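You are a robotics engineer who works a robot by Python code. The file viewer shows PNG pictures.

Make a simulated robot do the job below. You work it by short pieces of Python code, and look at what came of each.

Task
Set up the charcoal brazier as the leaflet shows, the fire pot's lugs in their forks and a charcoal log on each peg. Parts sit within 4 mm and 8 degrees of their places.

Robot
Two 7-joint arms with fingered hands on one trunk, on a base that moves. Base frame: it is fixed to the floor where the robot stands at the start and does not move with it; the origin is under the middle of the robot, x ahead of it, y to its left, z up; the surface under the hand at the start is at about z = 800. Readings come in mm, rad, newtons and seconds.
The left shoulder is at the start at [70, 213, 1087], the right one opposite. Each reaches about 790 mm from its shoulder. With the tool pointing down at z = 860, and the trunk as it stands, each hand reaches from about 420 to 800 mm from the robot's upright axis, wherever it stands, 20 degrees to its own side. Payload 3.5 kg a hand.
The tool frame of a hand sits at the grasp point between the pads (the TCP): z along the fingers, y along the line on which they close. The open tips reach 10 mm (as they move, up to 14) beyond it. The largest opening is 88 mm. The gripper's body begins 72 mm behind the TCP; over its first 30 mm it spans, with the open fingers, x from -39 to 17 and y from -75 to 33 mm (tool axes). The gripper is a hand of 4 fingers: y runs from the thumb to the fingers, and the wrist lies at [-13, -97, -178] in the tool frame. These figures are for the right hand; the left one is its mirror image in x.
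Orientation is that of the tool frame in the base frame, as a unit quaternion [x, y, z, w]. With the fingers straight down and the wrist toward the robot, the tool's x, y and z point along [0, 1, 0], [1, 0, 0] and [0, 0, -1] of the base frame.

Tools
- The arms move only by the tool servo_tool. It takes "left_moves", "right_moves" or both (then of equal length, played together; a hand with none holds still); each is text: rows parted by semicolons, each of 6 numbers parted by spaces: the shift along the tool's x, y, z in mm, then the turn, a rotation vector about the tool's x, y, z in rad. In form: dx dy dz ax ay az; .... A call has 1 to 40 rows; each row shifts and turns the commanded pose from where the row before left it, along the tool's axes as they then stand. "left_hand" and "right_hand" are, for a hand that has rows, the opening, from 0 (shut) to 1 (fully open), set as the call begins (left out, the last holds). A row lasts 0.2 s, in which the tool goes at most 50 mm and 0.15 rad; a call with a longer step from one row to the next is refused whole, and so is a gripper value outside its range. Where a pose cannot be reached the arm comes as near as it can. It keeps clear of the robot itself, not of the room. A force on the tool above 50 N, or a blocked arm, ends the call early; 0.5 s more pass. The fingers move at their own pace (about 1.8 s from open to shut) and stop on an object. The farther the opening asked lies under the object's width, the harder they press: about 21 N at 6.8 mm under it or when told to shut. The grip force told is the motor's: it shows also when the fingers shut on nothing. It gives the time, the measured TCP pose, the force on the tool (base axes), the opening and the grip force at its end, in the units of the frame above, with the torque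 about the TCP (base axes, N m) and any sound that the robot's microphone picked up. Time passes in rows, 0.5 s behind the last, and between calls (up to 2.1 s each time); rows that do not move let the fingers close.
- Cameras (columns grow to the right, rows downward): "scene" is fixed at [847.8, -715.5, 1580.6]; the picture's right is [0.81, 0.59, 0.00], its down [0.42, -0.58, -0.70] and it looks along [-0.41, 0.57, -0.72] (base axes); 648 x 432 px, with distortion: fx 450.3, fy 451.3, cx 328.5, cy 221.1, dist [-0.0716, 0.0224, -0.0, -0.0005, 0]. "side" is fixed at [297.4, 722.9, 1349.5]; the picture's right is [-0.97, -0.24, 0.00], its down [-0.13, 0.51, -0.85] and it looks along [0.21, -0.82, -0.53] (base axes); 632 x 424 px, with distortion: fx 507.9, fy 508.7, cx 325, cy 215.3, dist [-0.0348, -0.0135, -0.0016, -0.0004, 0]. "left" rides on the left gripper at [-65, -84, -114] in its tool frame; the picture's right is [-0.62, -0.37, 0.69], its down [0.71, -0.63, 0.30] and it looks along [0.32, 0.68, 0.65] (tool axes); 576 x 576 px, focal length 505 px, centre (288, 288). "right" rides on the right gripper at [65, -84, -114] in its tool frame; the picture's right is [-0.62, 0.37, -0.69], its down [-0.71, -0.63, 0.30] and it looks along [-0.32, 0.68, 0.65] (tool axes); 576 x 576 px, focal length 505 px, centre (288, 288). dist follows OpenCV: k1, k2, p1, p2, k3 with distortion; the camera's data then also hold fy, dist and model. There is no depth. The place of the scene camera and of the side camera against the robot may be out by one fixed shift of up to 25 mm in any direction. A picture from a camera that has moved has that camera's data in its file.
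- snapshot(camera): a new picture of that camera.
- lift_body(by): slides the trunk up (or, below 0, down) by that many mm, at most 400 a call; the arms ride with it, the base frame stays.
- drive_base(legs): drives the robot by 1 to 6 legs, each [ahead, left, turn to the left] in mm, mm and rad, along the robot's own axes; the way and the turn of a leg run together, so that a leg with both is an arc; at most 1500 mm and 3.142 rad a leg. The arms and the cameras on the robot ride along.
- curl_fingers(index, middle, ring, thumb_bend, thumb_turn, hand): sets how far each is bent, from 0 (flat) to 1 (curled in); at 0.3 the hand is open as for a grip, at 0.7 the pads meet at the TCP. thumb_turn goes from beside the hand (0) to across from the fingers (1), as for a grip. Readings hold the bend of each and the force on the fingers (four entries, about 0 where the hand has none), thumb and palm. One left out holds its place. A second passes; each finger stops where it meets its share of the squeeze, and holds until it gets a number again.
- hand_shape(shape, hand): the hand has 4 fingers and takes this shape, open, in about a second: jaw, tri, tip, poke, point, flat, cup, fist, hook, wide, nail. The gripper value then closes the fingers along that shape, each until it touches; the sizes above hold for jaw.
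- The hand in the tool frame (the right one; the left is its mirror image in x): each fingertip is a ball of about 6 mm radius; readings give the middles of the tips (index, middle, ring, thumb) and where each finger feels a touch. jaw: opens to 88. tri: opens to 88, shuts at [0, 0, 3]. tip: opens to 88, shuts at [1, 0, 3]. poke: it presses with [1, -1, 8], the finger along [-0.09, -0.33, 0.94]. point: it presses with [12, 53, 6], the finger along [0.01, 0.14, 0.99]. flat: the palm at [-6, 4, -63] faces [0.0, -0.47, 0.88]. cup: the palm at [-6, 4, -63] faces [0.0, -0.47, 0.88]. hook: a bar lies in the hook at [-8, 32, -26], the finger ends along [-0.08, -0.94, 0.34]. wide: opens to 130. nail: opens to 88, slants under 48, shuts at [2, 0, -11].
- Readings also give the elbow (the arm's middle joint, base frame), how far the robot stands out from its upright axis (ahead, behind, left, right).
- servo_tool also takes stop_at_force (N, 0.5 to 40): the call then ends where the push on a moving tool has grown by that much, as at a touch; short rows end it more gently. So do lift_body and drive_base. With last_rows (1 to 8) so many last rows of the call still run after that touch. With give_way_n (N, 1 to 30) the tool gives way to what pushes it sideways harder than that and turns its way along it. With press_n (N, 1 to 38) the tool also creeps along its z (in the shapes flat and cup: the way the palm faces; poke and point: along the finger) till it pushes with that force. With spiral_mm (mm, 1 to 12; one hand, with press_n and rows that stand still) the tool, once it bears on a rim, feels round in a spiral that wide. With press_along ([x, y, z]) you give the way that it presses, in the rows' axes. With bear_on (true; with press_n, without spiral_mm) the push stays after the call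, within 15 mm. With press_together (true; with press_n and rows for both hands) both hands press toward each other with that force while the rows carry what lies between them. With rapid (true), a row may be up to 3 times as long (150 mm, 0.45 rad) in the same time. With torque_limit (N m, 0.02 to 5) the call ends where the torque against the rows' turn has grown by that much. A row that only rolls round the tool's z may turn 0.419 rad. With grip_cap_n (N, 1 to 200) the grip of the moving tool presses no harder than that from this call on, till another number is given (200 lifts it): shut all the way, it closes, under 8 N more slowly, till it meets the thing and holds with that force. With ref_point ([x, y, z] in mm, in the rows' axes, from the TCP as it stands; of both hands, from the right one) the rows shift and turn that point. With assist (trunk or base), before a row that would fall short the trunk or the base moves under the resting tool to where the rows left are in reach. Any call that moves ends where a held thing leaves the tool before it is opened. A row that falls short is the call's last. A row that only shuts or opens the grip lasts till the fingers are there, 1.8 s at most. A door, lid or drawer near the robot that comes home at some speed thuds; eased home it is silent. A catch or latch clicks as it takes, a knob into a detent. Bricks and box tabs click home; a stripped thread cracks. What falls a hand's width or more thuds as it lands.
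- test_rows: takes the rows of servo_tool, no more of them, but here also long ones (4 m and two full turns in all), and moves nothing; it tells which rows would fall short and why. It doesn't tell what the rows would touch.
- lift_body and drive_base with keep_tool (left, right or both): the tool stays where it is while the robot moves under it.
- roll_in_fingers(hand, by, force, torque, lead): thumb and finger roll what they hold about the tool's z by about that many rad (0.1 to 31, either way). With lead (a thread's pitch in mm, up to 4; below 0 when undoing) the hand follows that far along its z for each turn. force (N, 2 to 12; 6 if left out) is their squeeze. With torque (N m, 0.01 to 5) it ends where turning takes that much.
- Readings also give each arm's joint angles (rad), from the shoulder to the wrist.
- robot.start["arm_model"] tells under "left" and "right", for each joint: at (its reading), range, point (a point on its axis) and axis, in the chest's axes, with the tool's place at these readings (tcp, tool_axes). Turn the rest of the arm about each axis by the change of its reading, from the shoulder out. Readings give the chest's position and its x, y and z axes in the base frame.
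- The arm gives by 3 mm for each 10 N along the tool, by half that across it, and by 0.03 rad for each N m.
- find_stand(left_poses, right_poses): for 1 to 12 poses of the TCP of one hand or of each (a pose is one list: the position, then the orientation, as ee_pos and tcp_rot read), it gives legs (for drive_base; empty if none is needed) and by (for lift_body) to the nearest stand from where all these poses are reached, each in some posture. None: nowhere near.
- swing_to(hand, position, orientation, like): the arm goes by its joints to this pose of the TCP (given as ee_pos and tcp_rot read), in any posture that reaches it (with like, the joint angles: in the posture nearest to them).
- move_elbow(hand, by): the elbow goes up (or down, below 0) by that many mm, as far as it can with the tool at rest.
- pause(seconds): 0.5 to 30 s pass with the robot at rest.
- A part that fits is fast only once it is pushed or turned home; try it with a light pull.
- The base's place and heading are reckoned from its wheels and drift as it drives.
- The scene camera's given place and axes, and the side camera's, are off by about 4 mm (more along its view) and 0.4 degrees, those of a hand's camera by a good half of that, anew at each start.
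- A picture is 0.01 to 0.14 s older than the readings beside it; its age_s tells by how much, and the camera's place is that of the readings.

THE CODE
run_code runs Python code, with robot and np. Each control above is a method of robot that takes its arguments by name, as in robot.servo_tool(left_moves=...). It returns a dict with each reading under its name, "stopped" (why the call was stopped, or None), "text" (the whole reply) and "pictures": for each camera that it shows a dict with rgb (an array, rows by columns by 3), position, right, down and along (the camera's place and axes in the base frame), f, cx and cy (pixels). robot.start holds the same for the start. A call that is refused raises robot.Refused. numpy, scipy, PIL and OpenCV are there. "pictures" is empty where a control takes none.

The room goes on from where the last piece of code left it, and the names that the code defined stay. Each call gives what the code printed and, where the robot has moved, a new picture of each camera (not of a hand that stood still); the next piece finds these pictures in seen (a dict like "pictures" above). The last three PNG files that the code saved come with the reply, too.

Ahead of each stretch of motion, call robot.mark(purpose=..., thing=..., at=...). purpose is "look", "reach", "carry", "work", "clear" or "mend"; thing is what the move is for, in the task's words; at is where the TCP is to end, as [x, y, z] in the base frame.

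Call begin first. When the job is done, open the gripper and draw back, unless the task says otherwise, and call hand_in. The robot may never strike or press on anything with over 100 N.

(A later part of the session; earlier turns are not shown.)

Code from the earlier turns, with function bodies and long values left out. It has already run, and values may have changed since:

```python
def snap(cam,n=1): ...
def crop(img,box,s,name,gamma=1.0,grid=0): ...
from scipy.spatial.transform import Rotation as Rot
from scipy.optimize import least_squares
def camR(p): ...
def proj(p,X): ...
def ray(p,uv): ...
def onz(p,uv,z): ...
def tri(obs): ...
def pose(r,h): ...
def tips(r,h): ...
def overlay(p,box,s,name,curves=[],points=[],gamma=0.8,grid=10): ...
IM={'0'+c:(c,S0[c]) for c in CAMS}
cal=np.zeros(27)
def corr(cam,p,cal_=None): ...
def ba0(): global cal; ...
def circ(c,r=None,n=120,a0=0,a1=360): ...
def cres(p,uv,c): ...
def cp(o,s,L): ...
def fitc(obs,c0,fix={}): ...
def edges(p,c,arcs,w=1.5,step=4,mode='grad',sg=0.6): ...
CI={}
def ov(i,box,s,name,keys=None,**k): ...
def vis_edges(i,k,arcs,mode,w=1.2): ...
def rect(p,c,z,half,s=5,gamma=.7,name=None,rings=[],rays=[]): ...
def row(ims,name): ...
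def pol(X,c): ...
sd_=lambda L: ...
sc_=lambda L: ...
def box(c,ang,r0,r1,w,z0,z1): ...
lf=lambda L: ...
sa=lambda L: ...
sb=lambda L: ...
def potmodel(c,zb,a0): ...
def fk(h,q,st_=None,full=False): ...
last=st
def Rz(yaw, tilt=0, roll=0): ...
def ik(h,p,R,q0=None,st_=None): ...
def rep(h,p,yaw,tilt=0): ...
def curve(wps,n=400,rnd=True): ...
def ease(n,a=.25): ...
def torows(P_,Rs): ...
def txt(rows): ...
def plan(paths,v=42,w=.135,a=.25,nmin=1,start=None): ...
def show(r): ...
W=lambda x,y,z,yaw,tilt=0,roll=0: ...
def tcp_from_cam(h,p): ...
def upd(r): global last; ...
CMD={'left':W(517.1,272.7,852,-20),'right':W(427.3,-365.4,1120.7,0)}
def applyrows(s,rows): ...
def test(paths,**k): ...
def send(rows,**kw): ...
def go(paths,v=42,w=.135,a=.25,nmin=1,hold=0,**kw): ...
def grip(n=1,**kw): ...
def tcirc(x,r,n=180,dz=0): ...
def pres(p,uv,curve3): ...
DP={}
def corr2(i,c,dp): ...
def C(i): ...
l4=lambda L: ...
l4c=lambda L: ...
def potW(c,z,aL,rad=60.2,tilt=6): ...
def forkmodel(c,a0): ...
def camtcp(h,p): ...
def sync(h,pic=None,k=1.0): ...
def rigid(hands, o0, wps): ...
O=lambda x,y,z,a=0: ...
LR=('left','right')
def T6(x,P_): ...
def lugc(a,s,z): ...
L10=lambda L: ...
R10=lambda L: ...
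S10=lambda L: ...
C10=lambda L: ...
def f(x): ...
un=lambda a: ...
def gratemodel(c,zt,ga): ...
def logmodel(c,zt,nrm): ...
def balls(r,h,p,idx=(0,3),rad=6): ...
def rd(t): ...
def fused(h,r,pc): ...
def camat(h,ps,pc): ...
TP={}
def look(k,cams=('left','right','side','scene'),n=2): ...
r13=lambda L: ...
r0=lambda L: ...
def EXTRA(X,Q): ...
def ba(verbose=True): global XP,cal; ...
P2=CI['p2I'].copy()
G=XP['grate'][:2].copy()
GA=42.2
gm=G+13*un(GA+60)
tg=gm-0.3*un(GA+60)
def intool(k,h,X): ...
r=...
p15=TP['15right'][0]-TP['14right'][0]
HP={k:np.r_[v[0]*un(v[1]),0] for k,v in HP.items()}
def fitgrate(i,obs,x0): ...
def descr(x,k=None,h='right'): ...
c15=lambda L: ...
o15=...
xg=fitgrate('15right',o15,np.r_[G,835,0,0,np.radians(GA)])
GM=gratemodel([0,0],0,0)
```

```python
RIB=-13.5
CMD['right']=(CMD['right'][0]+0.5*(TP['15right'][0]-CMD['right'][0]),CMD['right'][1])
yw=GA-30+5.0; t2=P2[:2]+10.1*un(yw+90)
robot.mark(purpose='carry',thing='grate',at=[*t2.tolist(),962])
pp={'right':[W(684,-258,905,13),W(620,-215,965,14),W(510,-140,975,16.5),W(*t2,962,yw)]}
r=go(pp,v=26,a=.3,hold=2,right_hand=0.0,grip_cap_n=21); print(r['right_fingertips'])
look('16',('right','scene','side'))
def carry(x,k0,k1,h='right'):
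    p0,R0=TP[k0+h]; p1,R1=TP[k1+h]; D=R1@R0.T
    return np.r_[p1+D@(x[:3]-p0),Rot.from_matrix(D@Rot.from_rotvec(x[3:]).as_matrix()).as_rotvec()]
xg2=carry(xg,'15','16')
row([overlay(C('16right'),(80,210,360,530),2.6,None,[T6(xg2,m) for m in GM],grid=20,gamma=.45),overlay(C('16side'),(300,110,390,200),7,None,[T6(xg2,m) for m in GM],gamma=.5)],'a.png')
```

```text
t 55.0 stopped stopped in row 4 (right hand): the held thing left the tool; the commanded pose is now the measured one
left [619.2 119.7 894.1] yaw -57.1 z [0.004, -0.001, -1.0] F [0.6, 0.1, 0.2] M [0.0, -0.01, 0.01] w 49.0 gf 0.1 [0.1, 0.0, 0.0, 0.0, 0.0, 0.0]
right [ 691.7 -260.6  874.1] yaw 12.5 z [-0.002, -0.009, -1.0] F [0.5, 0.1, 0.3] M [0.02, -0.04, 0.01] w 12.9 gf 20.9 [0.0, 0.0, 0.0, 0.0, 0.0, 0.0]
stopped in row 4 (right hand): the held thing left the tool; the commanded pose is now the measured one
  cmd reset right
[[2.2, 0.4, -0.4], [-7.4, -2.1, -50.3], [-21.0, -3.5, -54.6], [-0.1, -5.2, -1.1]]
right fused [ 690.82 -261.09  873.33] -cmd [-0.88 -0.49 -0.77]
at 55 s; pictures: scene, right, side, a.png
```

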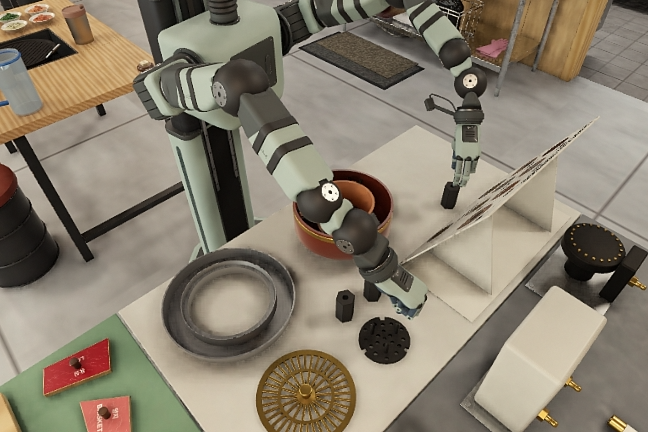

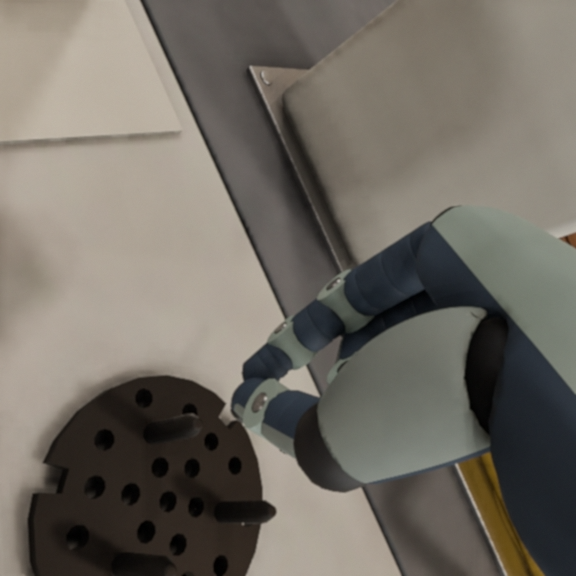

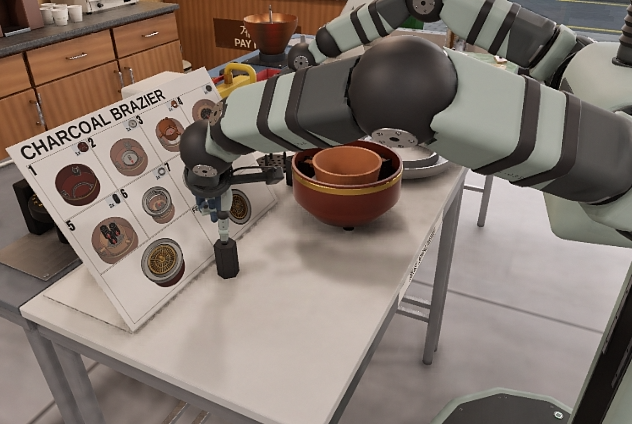

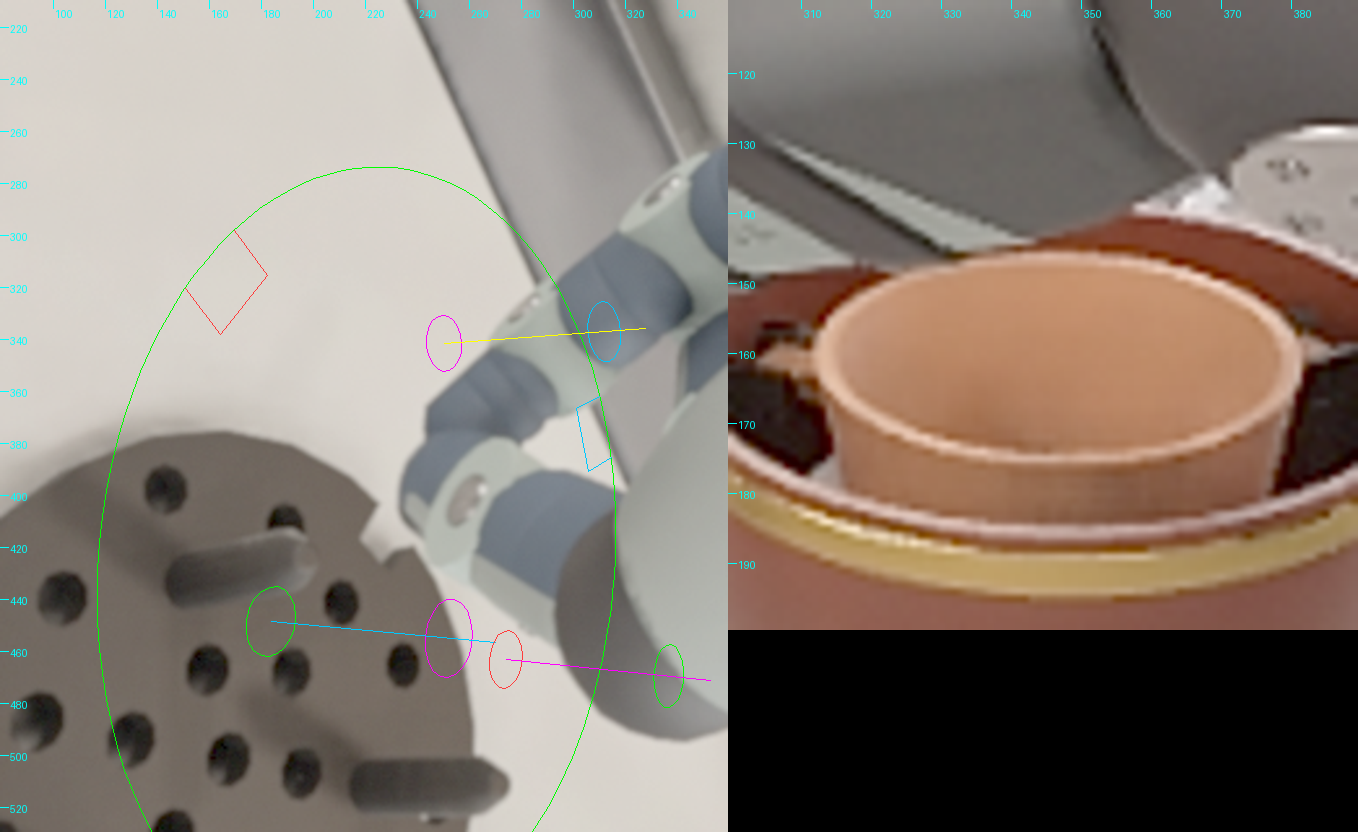

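```python
def holec(i,uv,rad=13):
    g=IM[i][1]['rgb'].astype(float).mean(2); u,v=uv
    for it in range(3):
        Y,X=np.mgrid[int(v)-rad:int(v)+rad+1,int(u)-rad:int(u)+rad+1]; Y=np.clip(Y,0,g.shape[0]-1); X=np.clip(X,0,g.shape[1]-1); w=g[Y,X]; m=(X-u)**2+(Y-v)**2<=rad*rad
        bg=np.percentile(w[m],75); lo=np.percentile(w[m],5); k=m&(w<(bg+lo)/2); u,v=X[k].mean(),Y[k].mean()
    return np.array([u,v])
o16={k:np.array(v,float) for k,v in {'c':(168,501),'h7':(143.5,397.5),'h1':(103.7,439.5),'h0':(94,487),'i0':(130,494),'h2':(77.5,537),'h5':(211,441),'h6':(191.5,467.5),'h8':(234.7,465)}.items()}
xg=fitgrate('16right',o16,np.r_[680,-285,806.7,0,0,np.radians(60)]); descr(xg,'16')
s=least_squares(lambda x:np.concatenate([proj(C('16right'),T6(np.r_[x[0],x[1],806.7,0,0,x[2]],HP[k]))[0]-uv for k,uv in o16.items()]),[xg[0],xg[1],xg[5]]); print(s.x[:2],np.degrees(s.x[2]),np.sqrt(np.mean(s.fun**2)))
G2=s.x[:2].copy(); GA2=np.degrees(s.x[2])
row([overlay(C('16right'),(10,360,300,576),2.6,None,gratemodel(G2,806.7,GA2),grid=20,gamma=.45),overlay(C('16scene'),(325,280,425,375),6,None,gratemodel(G2,806.7,GA2)+logmodel(XP['logC'],860.5,21)+logmodel(XP['logB'],860.5,6),gamma=.5)],'a.png')
```

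```text
rms 0.23941279605279936
centre [ 676.92 -291.52  806.42] tilt 0.2 low side heading -140.5 yaw 66.1
in tool [-26.13 -19.96  67.2 ]
[ 676.8  -291.43] 66.11157886590823 0.2448378475779312
at 55 s; pictures: a.png
```

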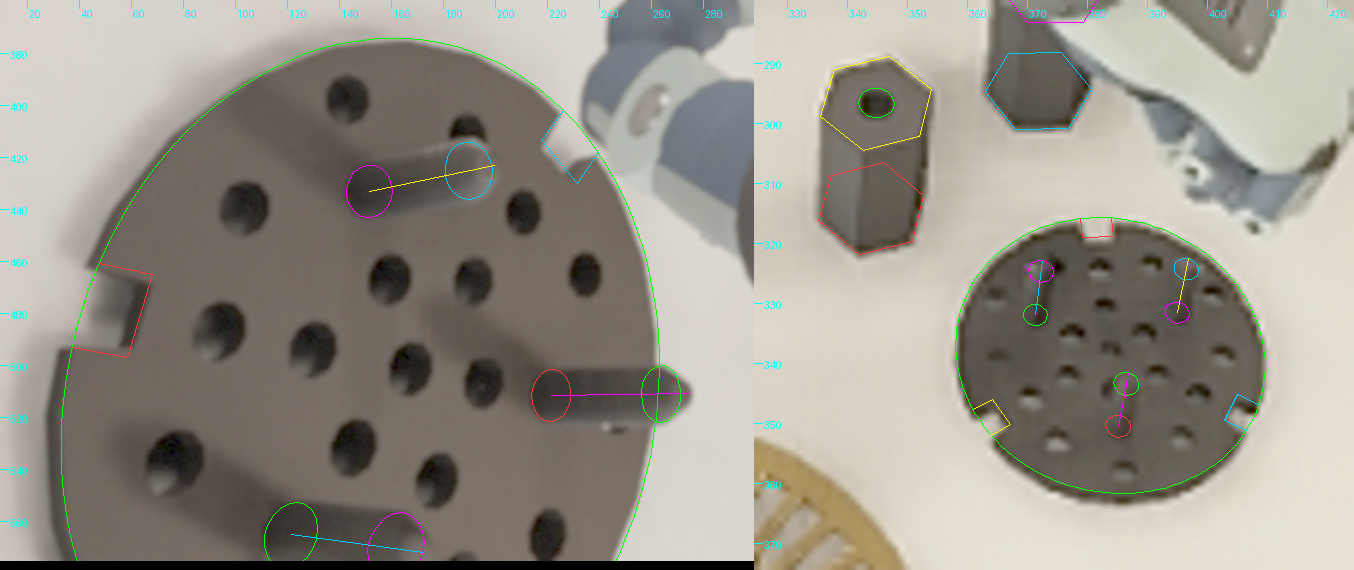

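```python
CMD['right']=TP['16right']
tg=G2+12.8*un(GA2+60)
robot.mark(purpose='mend',thing='grate',at=[*tg.tolist(),824])
r=go({'right':[W(*(tg+[3,3]),864,GA2-34),W(*tg,852,GA2-30)]},v=8,w=.08,right_hand=0.73); print(r['right_fingertips'])
sync('right',k=.5)
if r['right_grip_width']>60:
    r=go({'right':[W(*tg,824.5,GA2-30)]},v=8,stop_at_force=4)
look('17',('right','scene')); print(r['right_fingertips'])
print([intool('17','right',[*(G2+26*un(a)),821]) for a in(GA2,GA2+120)])
overlay(C('17right'),(80,210,360,530),3.6,'a.png',gratemodel(G2,806.7,GA2),grid=20,gamma=.45)
```

```text
t 57.7 stopped None
left [618.8 119.8 894.6] yaw -57.1 z [0.006, 0.002, -1.0] F [0.5, -0.3, 0.0] M [0.02, -0.02, -0.01] w 49.0 gf 0.1 [0.1, 0.0, 0.0, 0.0, 0.0, 0.0]
right [ 669.2 -282.   851.9] yaw 35.8 z [0.006, -0.001, -1.0] F [-0.2, 0.0, -0.2] M [0.02, -0.02, 0.02] w 66.1 gf 0.0 [0.0, 0.0, 0.0, 0.1, 0.0, 0.0]
   right meas-cmd [-0.06 -0.91 -0.1 ] [-0.05 -0.36 -0.27] q [1.925, 0.262, -0.236, 0.897, -0.712, -0.442, -0.422]
[[0.6, 37.7, 3.1], [-7.0, -3.5, -41.1], [-21.3, -6.9, -46.0], [0.6, -39.4, 3.9]]
t 59.3 stopped None
left [618.8 119.7 894.6] yaw -57.1 z [0.006, 0.002, -1.0] F [-0.1, -0.1, 0.0] M [0.04, -0.01, 0.0] w 49.0 gf 0.1 [0.0, 0.1, 0.0, 0.1, 0.0, 0.0]
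right [ 669.9 -280.8  823.6] yaw 35.8 z [0.008, -0.002, -1.0] F [-0.3, 0.1, 0.3] M [-0.01, 0.0, -0.01] w 66.1 gf 0.1 [0.0, 0.1, 0.1, 0.1, 0.1, 0.1]
   right meas-cmd [ 0.64  0.29 -0.9 ] [-0.11 -0.46 -0.27] q [1.855, 0.267, -0.218, 0.864, -0.7, -0.41, -0.436]
right fused [ 669.71 -281.63  824.01] -cmd [ 0.45 -0.54 -0.49]
[[0.6, 37.7, 3.1], [-7.0, -3.5, -41.1], [-21.3, -6.9, -46.0], [0.6, -39.4, 3.9]]
[array([ 1.03, 22.45,  3.1 ]), array([  0.81, -22.58,   2.91])]
at 59 s; pictures: scene, right, side, a.png
```

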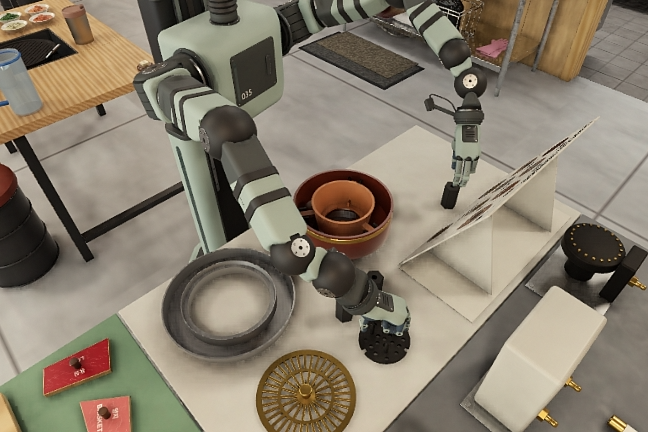

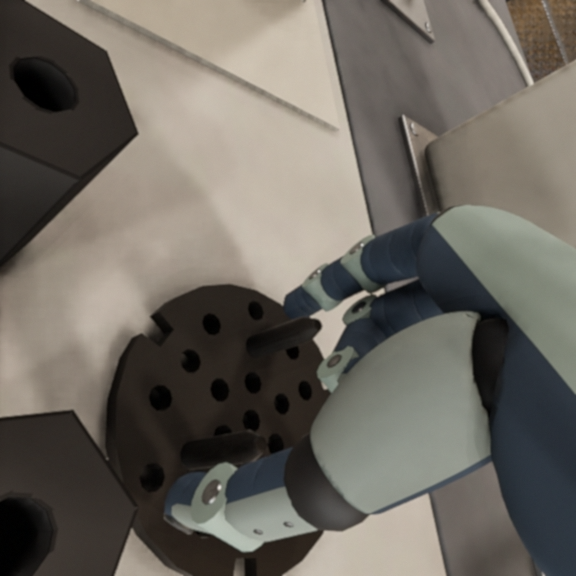

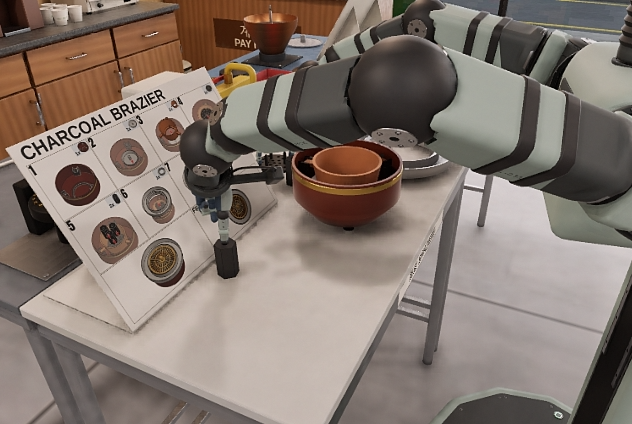

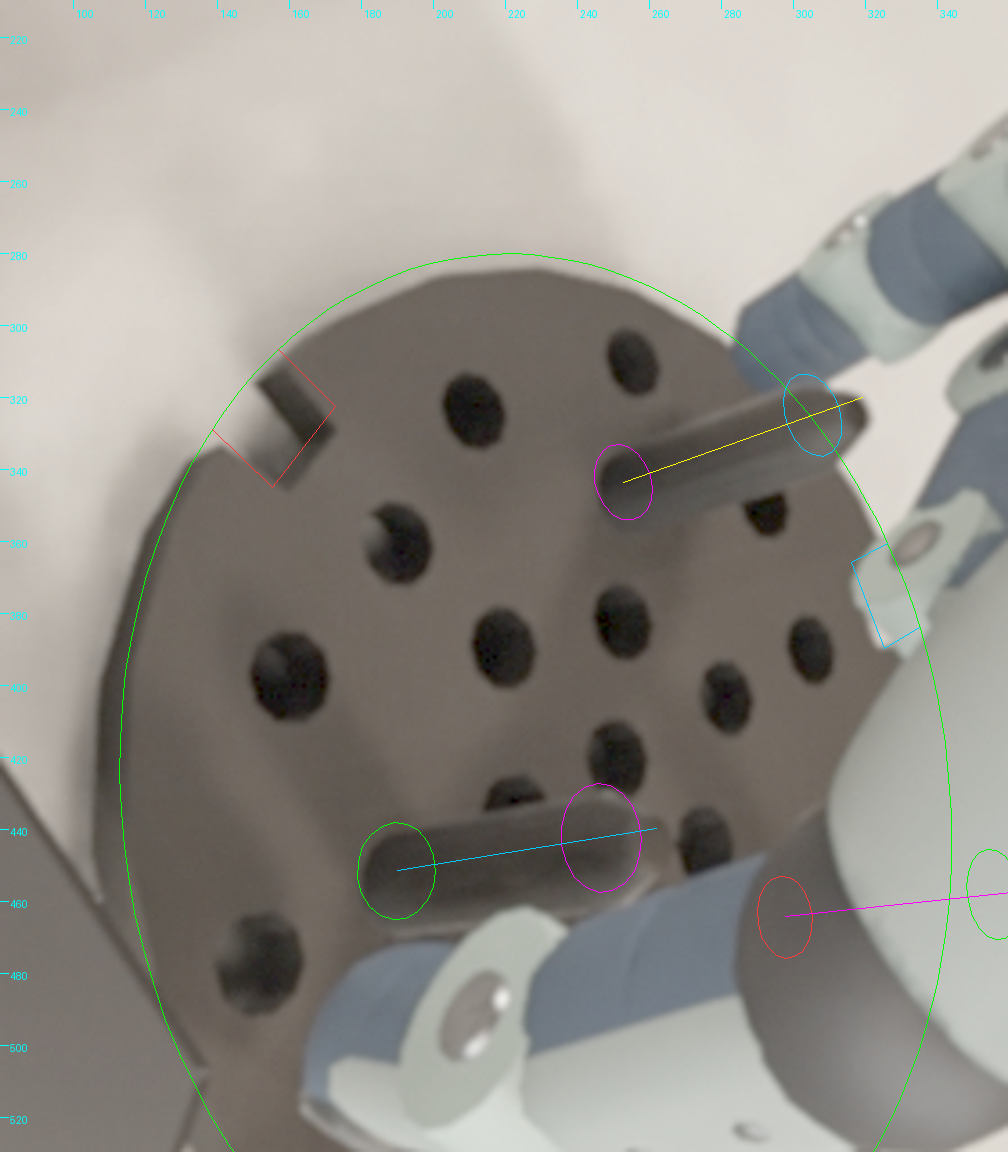

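```python
r=grip(n=1,right_hand=0.0,grip_cap_n=12); print(r['right_fingertips'])
if 40<r['right_grip_width']<58:
    robot.mark(purpose='carry',thing='grate',at=[*tg.tolist(),856])
    r=go({'right':[W(*tg,856,GA2-30)]},v=9,hold=4); print(r['right_fingertips'])
look('18',('right','scene'))
crop(IM['18right'][1]['rgb'],(80,210,360,576),3,'a.png',.45,20)
```

```text
t 60.6 stopped None
left [618.9 119.8 894.6] yaw -57.1 z [0.006, 0.002, -1.0] F [0.9, -0.8, 0.4] M [0.02, -0.03, 0.01] w 49.0 gf 0.0 [0.0, 0.0, 0.0, 0.0, 0.0, 0.0]
right [ 670.2 -280.7  823.5] yaw 35.8 z [0.005, -0.003, -1.0] F [-0.6, 1.3, 0.0] M [-0.05, -0.03, -0.02] w 48.5 gf 11.8 [6.6, 0.0, 0.1, 0.0, 6.3, 0.0]
   right meas-cmd [ 0.94  0.39 -1.  ] [-0.16 -0.31 -0.27] q [1.854, 0.269, -0.216, 0.859, -0.7, -0.414, -0.436]
[[0.6, 28.5, 2.9], [-7.0, -2.4, -39.9], [-21.2, -6.3, -48.1], [0.1, -32.7, 2.7]]
t 63.4 stopped None
left [619.1 119.5 894.6] yaw -57.1 z [0.006, 0.002, -1.0] F [1.4, 0.2, 0.7] M [0.03, -0.01, 0.01] w 49.0 gf 0.1 [0.0, 0.0, 0.0, 0.0, 0.0, 0.0]
right [ 670.  -280.8  856.1] yaw 35.8 z [0.005, -0.003, -1.0] F [0.9, 0.1, -3.2] M [0.01, 0.0, 0.0] w 47.8 gf 12.0 [10.8, 0.1, 0.0, 0.1, 10.9, 0.1]
   right meas-cmd [0.74 0.29 0.1 ] [-0.16 -0.31 -0.27] q [1.936, 0.264, -0.234, 0.899, -0.712, -0.45, -0.419]
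[[0.6, 28.5, 2.9], [-6.9, -1.7, -50.6], [-20.4, -4.3, -55.2], [0.5, -32.0, 3.2]]
right fused [ 670.69 -281.51  856.19] -cmd [ 1.43 -0.42  0.19]
at 63 s; pictures: scene, right, side, a.png
```

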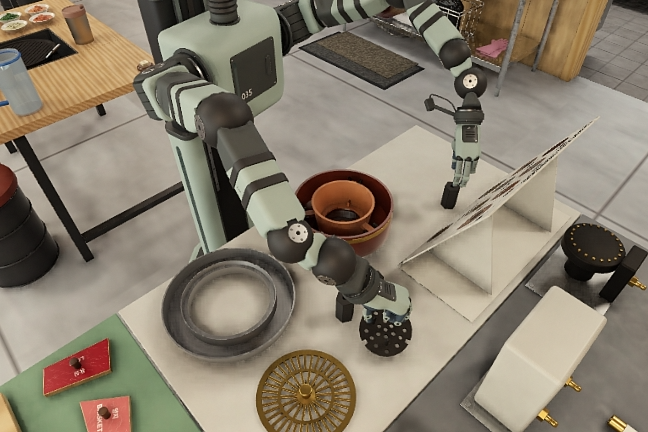

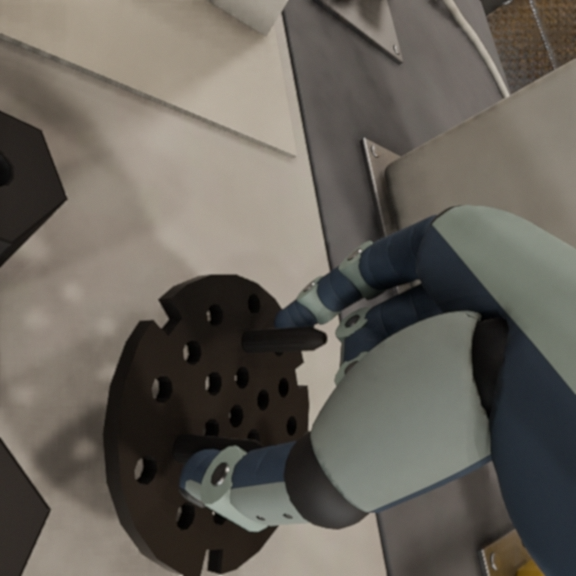

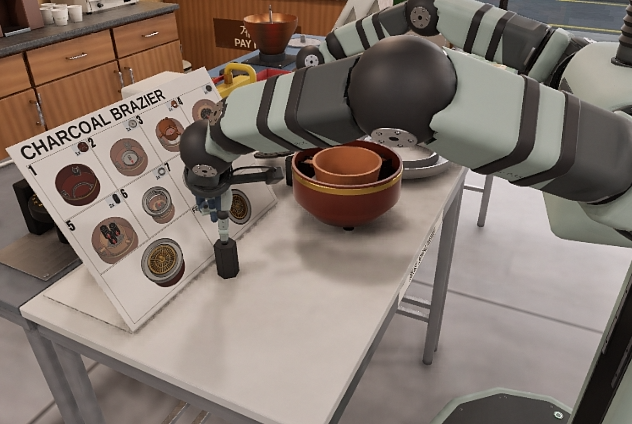

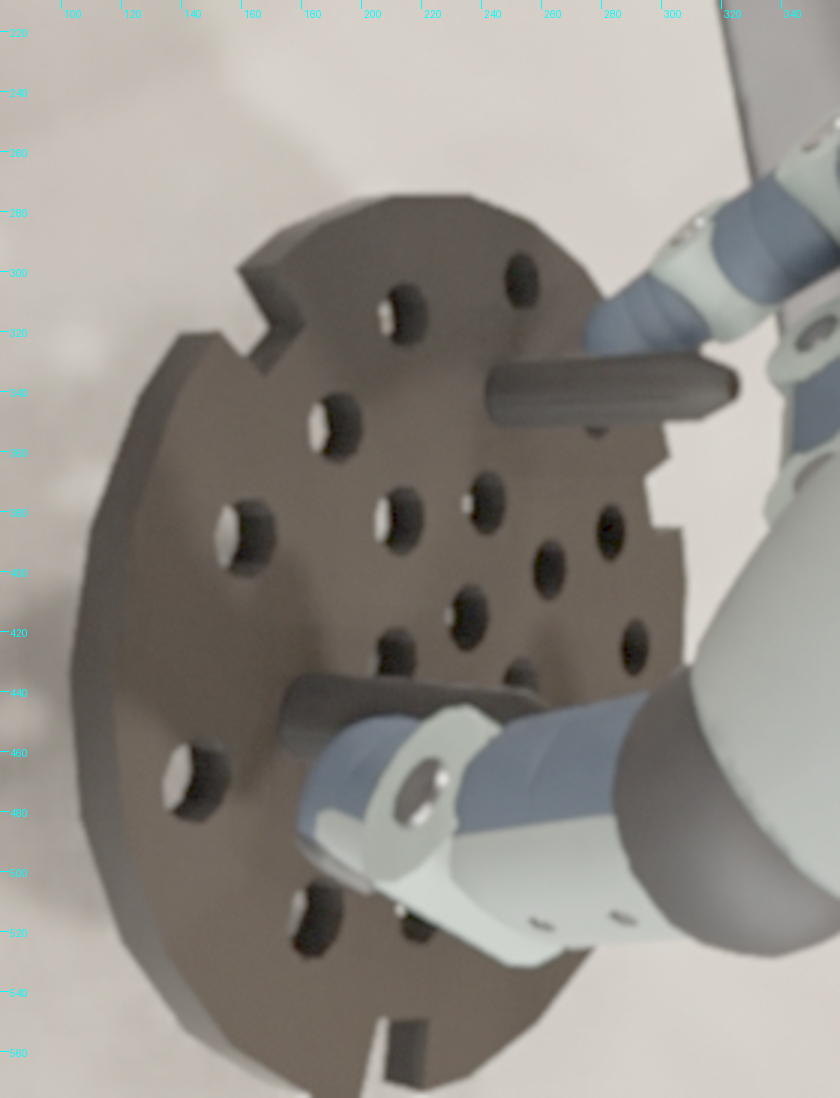

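```python
c18=lambda L:cp((80,210),3,L)
o18={k:c18(v) for k,v in {'h7':(521,280),'h1':(404,315),'h0':(335,427),'h2':(246,537),'h3':(196,778),'h4':(316,914),'c':(467,617),'h6':(549,568),'h5':(611,532),'i0':(399,520),'h8':(635,647)}.items()}
xg=fitgrate('18right',o18,np.r_[G2,835,0,0,np.radians(GA2)]); descr(xg,'18')
gy=np.degrees(xg[5]); yw=GA2-30+(RIB+60-gy); ct=intool('18','right',xg[:3]); t2=P2[:2]-(Rz(yw)@ct)[:2]; print(yw,t2)
robot.mark(purpose='carry',thing='grate',at=[*t2.tolist(),962])
pp={'right':[W(667,-279,905,35),W(610,-228,965,28),W(510,-145,974,19),W(*t2,962,yw)]}
r=go(pp,v=22,a=.35,hold=1); print(r['right_fingertips'])
look('19',('right','scene','side'))
xg2=carry(xg,'18','19')
row([overlay(C('19right'),(80,210,360,576),2.4,None,[T6(xg2,m) for m in GM],grid=20,gamma=.45),overlay(C('19side'),(300,110,390,200),7,None,[T6(xg2,m) for m in GM],gamma=.5)],'a.png')
```

```text
rms 0.2699226859623252
centre [ 675.9  -289.26  834.24] tilt 15.8 low side heading -56.3 yaw 65.1
in tool [-9.22 -0.37 22.  ]
17.481836701907042 [ 463.41 -113.5 ]
t 69.6 stopped None
left [618.2 122.3 893.9] yaw -57.1 z [0.006, 0.002, -1.0] F [0.0, 0.2, 0.3] M [0.03, -0.03, 0.02] w 49.0 gf 0.0 [0.1, 0.0, 0.0, 0.0, 0.0, 0.1]
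right [ 462.7 -112.6  961.1] yaw 17.7 z [0.002, 0.003, -1.0] F [-0.9, -0.8, -3.4] M [0.03, -0.02, 0.01] w 44.9 gf 12.4 [11.2, 0.0, 0.0, 0.0, 11.2, 0.0]
   right meas-cmd [-0.71  0.9  -0.9 ] [ 0.18 -0.14  0.18] q [2.873, -0.171, 0.068, 2.231, -0.234, 0.028, -0.073]
[[0.4, 28.3, 2.9], [-6.9, -1.7, -50.6], [-20.5, -2.6, -54.3], [0.1, -31.5, 2.8]]
right fused [ 463.24 -112.7   960.64] -cmd [-0.17  0.79 -1.36]
at 70 s; pictures: scene, right, side, a.png
```

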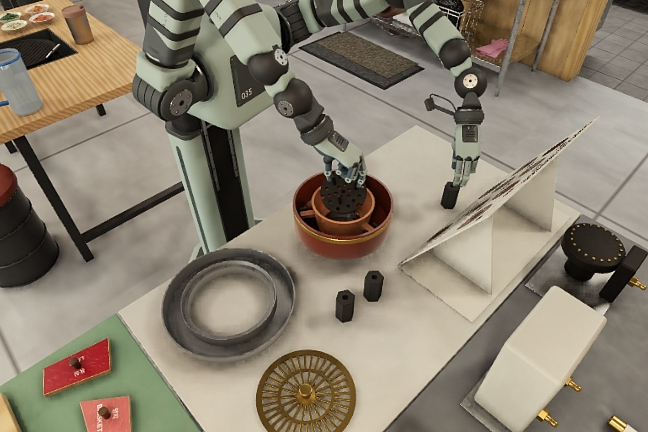

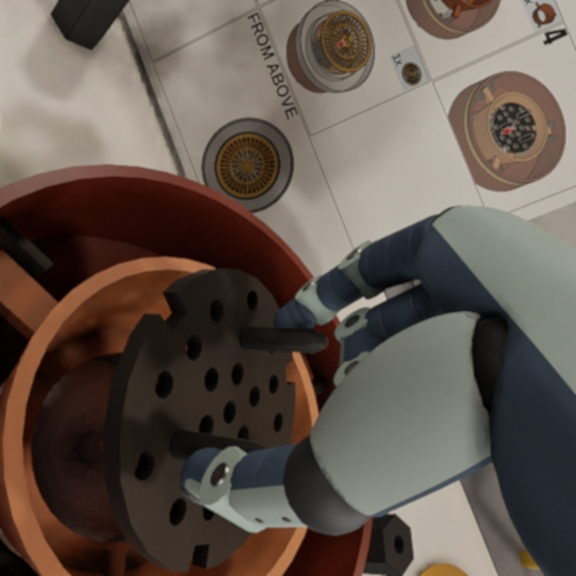

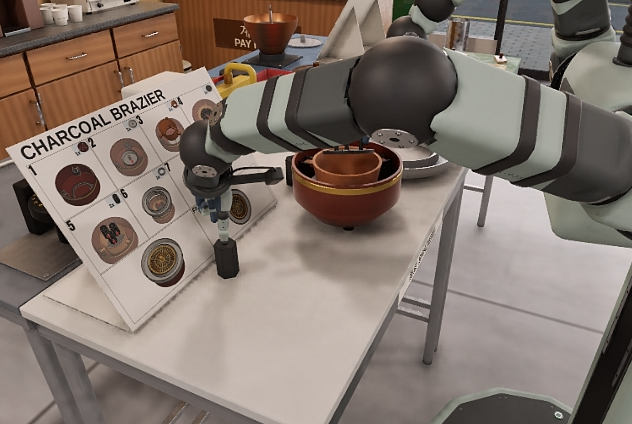

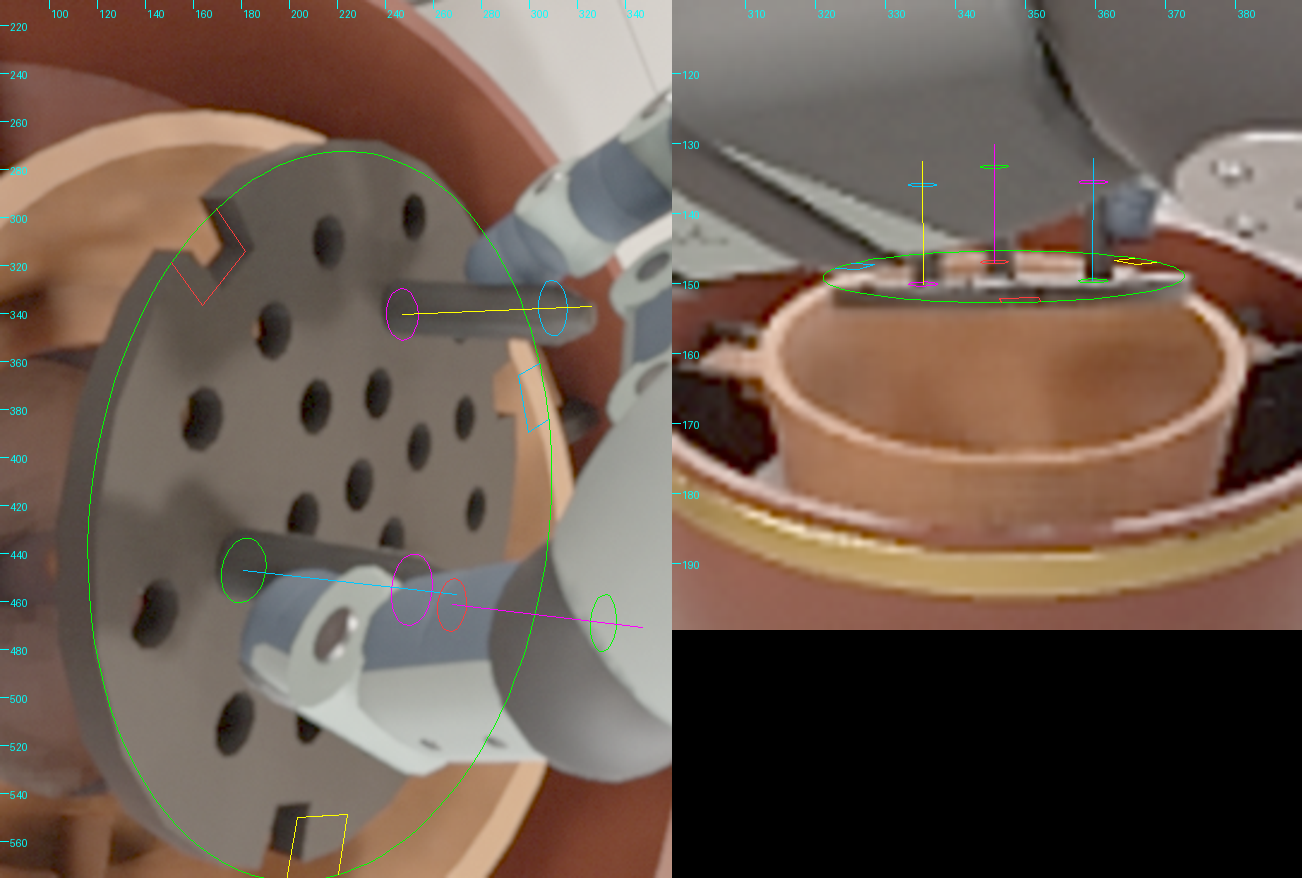

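```python
c19=lambda L:cp((80,210),2.4,L)
o19={k:c19(v) for k,v in {'h7':(413,217),'h1':(328,241),'h0':(273,330),'h2':(202,419),'h3':(155,613),'h4':(235,723),'c':(359,485),'h6':(419,446),'h5':(464,417),'i0':(316,406),'h8':(476,508)}.items()}
xg=fitgrate('19right',o19,xg2); descr(xg,'19'); print(P2)
Rg=Rot.from_rotvec(xg[3:]); pa_=Rg.apply([26*un(0)[0]-26*un(120)[0],-26*un(120)[1],0]); print('peg line heading',np.degrees(np.arctan2(pa_[1],pa_[0])),'want',RIB+30)
print('grip height over plate',[Rg.inv().apply(TP['19right'][0]+TP['19right'][1]@np.array(t)-xg[:3]) for t in np.array(last['right_fingertips'])[[0,3]]])
crop(IM['19right'][1]['rgb'],(440,60,576,200),7,'a.png',.7)
overlay(C('19right'),(0,150,380,576),2.4,'b.png',[T6(xg,m) for m in GM]+[circ(CI['p2I']),circ(CI['p2O']),circ([*P2[:2],861,37])],grid=20,gamma=.5)
```

```text
rms 0.1864242303560936
centre [ 464.66 -119.29  938.06] tilt 22.9 low side heading -71.6 yaw 46.6
in tool [-6.72 -0.69 22.58]
[ 465.82 -122.4   915.76   60.61]
peg line heading 17.32077574022363 want 16.5
grip height over plate [array([32.13, -1.86, 15.59]), array([-20.02,  27.4 ,  15.34])]
at 70 s; pictures: a.png, b.png
```

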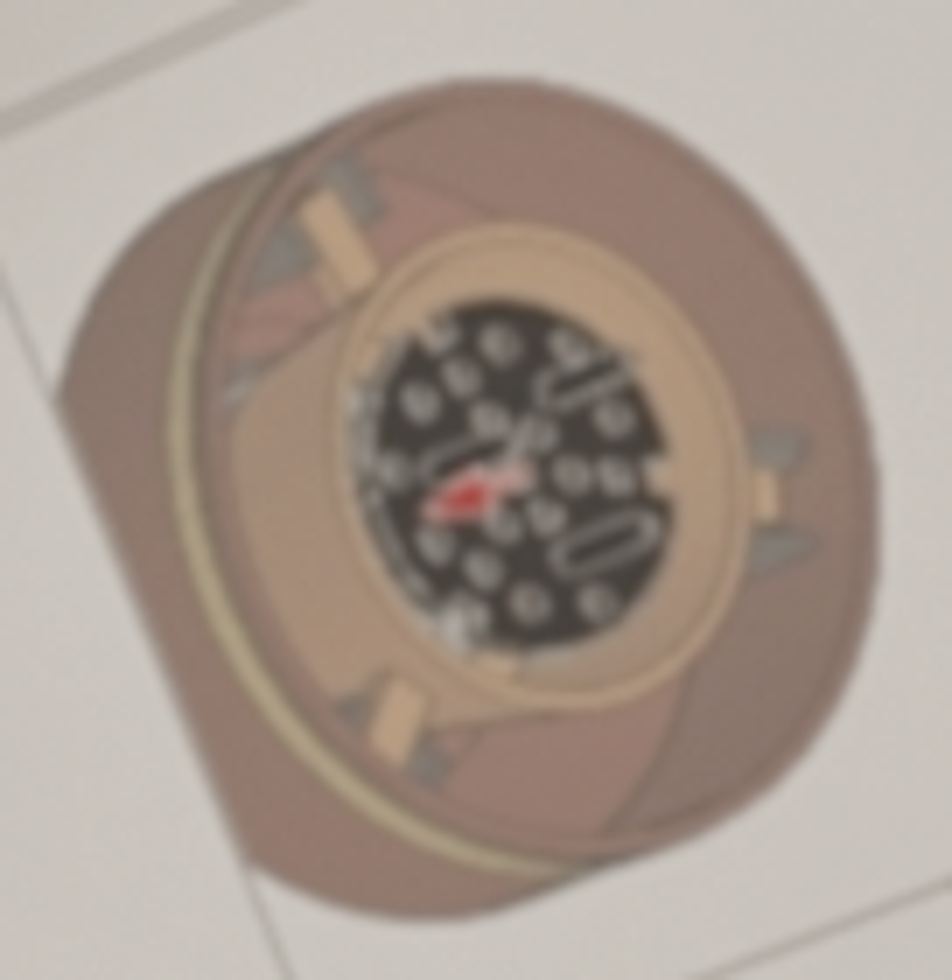

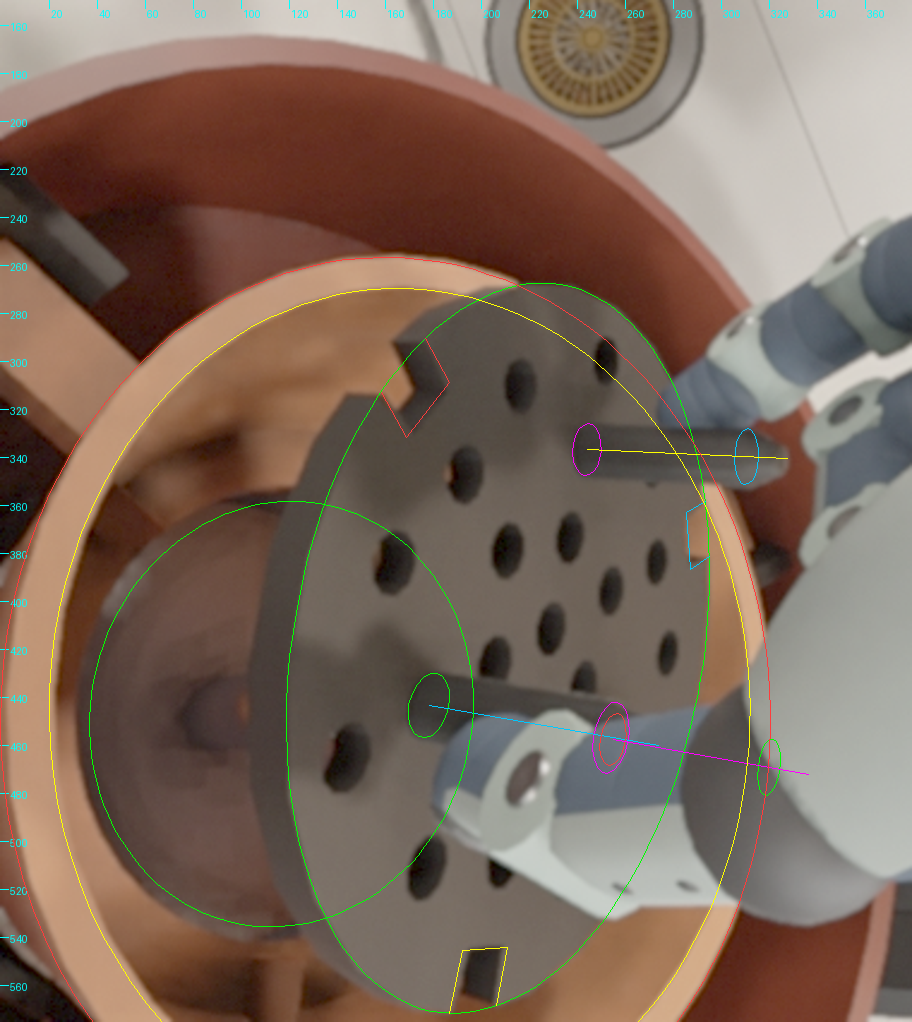

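```python
CMD['right']=(CMD['right'][0]+.8*(TP['19right'][0]-CMD['right'][0]),CMD['right'][1])
yw2=yw-0.8; ul=un(RIB-60); vy=un(RIB+30)
GW=lambda u,z:W(*(P2[:2]+u*ul+0.6*vy),z,yw2)
robot.mark(purpose='carry',thing='grate',at=GW(-13,885)[0].tolist())
r=go({'right':[GW(-3.4,940),GW(-3.4,913)]},v=10,a=.3); print(r['right_fingertips'])
look('20',('right','scene'))
xg2=carry(xg,'19','20'); descr(xg2)
row([overlay(C('20right'),(20,180,360,576),2.4,None,[T6(xg2,m) for m in GM]+[circ(CI['p2I'])],grid=20,gamma=.45),overlay(C('20scene'),(305,170,380,240),7,None,[T6(xg2,m) for m in GM],gamma=.5)],'a.png')
```

```text
t 71.3 stopped None
left [618.3 122.4 893.9] yaw -57.1 z [0.006, 0.002, -1.0] F [-0.3, 0.3, -0.2] M [-0.01, -0.02, 0.01] w 49.0 gf 0.1 [0.1, 0.0, 0.0, 0.0, 0.1, 0.0]
right [ 465.1 -118.4  914.2] yaw 16.7 z [-0.002, 0.001, -1.0] F [0.1, 0.2, -3.1] M [0.0, -0.01, 0.0] w 45.7 gf 12.1 [11.4, 0.1, 0.0, 0.1, 11.3, 0.1]
   right meas-cmd [-0.33  0.57  1.2 ] [ 0.07  0.09 -0.01] q [2.726, -0.178, 0.054, 2.25, -0.216, 0.188, -0.087]
[[0.4, 28.3, 2.9], [-6.9, -1.7, -50.6], [-20.5, -2.6, -54.3], [-0.5, -30.6, 2.5]]
right fused [ 465.59 -119.34  913.12] -cmd [ 0.16 -0.37  0.12]
centre [ 466.83 -125.96  890.53] tilt 22.9 low side heading -72.1 yaw 45.6
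at 71 s; pictures: scene, right, side, a.png
```

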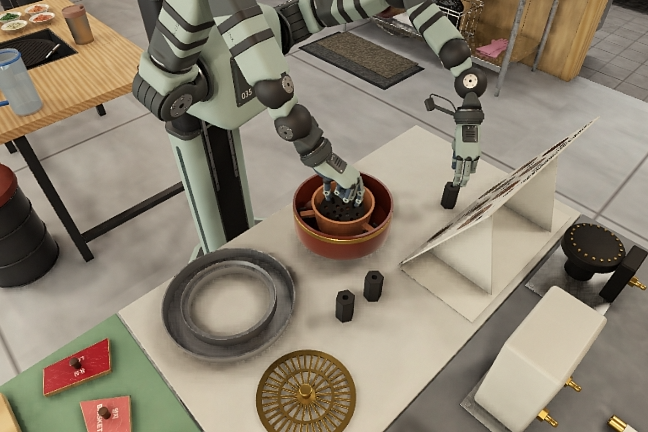

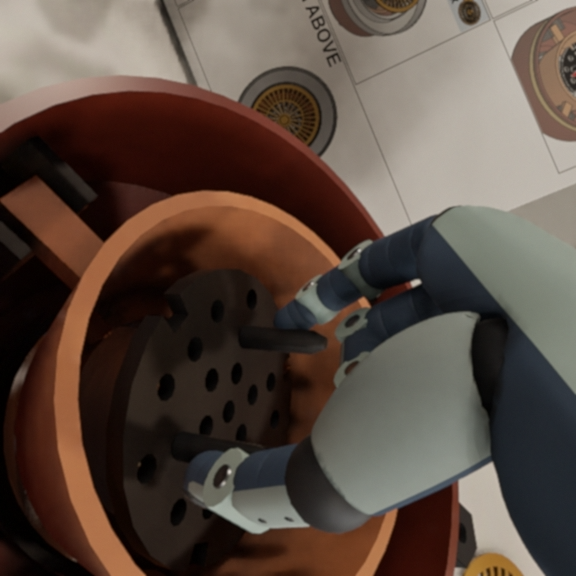

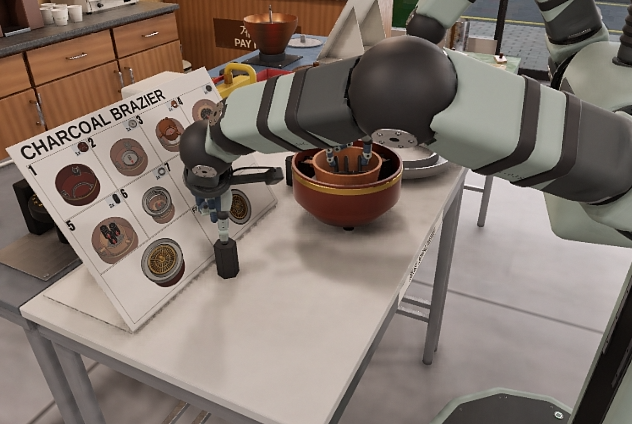

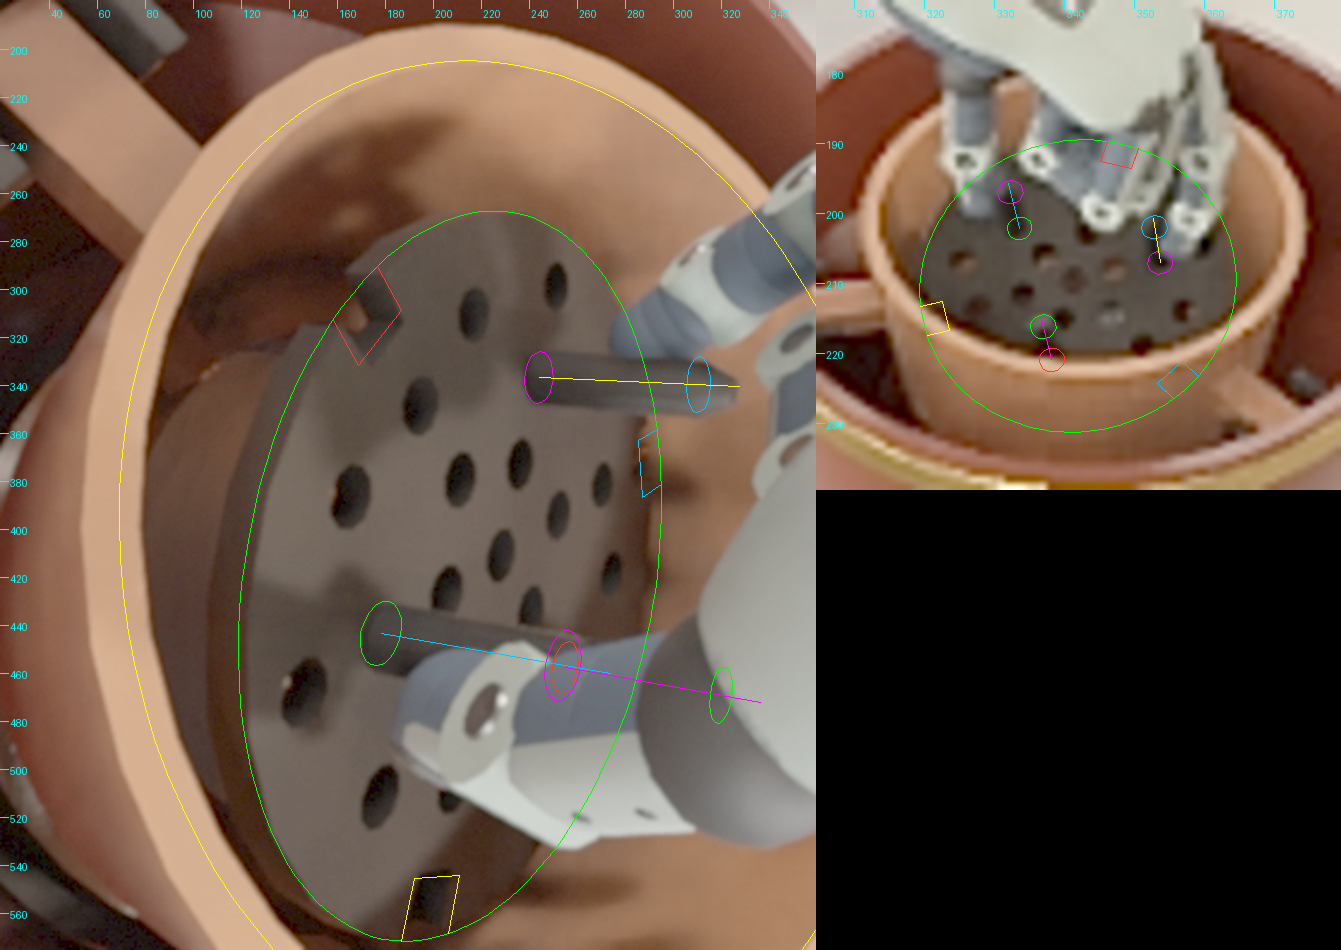

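```python
def refine(i,spec,w=12,sg=1.0,pol_=None):
    h=IM[i][0]; DP[i]=np.zeros(6); ob=spec
    s=least_squares(lambda d:np.r_[np.concatenate([cres(corr2(i,cal,np.r_[d,0,0,0]),uv,CI[k]) /1.0/max(1,np.sqrt(len(uv)/5)) for k,uv in ob.items()]),d/1.2],np.zeros(3),loss='soft_l1')
    DP[i]=np.r_[s.x,0,0,0]; print('offset',s.x,'res',s.fun[:-3]); return s.x
c20=lambda L:cp((20,180),2.4,L)
d=refine('20right',{'p2I':c20([(142,500),(160,330),(250,168),(460,63),(620,105),(740,215),(165,680),(235,850)]),'p2O':c20([(81,520),(105,320),(215,135),(460,23),(640,72),(110,720)])})
print(CMD['right'][0]-(TP['20right'][0]+d))
```

```text
offset [-2.82  0.14  1.63] res [ 1.12 -1.15 -0.14  0.56  1.81  4.57  0.98  0.16  0.03 -1.59  0.8  -0.33 -2.5  -0.06]
[ 2.65  0.23 -1.74]
at 71 s; pictures: none, as the robot has not moved
```

```python
DP['20right']*=.35
CMD['right']=(CMD['right'][0]+[-1,0,0.3],CMD['right'][1])
r=go({'right':[GW(-3.4,908),GW(-8.2,897.7),GW(-12.6,886.5),GW(-13,883)]},v=3,a=0,stop_at_force=7); print(r['right_fingertips'])
look('21',('right','scene'))
row([overlay(C('21right'),(20,150,360,576),2.4,None,gratemodel(P2,867,RIB+60)+[circ(CI['p2I'])],grid=20,gamma=.4),overlay(C('21scene'),(305,170,380,240),7,None,gratemodel(P2,867,RIB+60),gamma=.5)],'a.png')
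```

```text
t 74.0 stopped None
left [618.1 119.1 894.5] yaw -57.1 z [0.006, -0.0, -1.0] F [-1.1, 0.2, -0.6] M [-0.03, 0.0, -0.02] w 49.0 gf 0.0 [0.0, 0.0, 0.1, 0.0, 0.0, 0.0]
right [ 463.2 -107.8  884.1] yaw 16.7 z [0.001, 0.002, -1.0] F [-0.4, 0.7, 0.8] M [-0.01, 0.03, 0.02] w 45.8 gf 12.1 [11.5, 0.0, 0.0, 0.0, 11.5, 0.1]
   right meas-cmd [0.49 1.96 1.1 ] [ 0.09 -0.07 -0.01] q [2.628, -0.154, 0.126, 2.243, -0.124, 0.279, -0.075]
[[0.4, 28.3, 2.9], [-6.9, -1.7, -50.6], [-20.5, -2.6, -54.3], [-0.1, -32.7, 2.7]]
right fused [ 463.48 -108.82  883.95] -cmd [0.77 0.95 0.95]
at 74 s; pictures: scene, right, side, a.png
```

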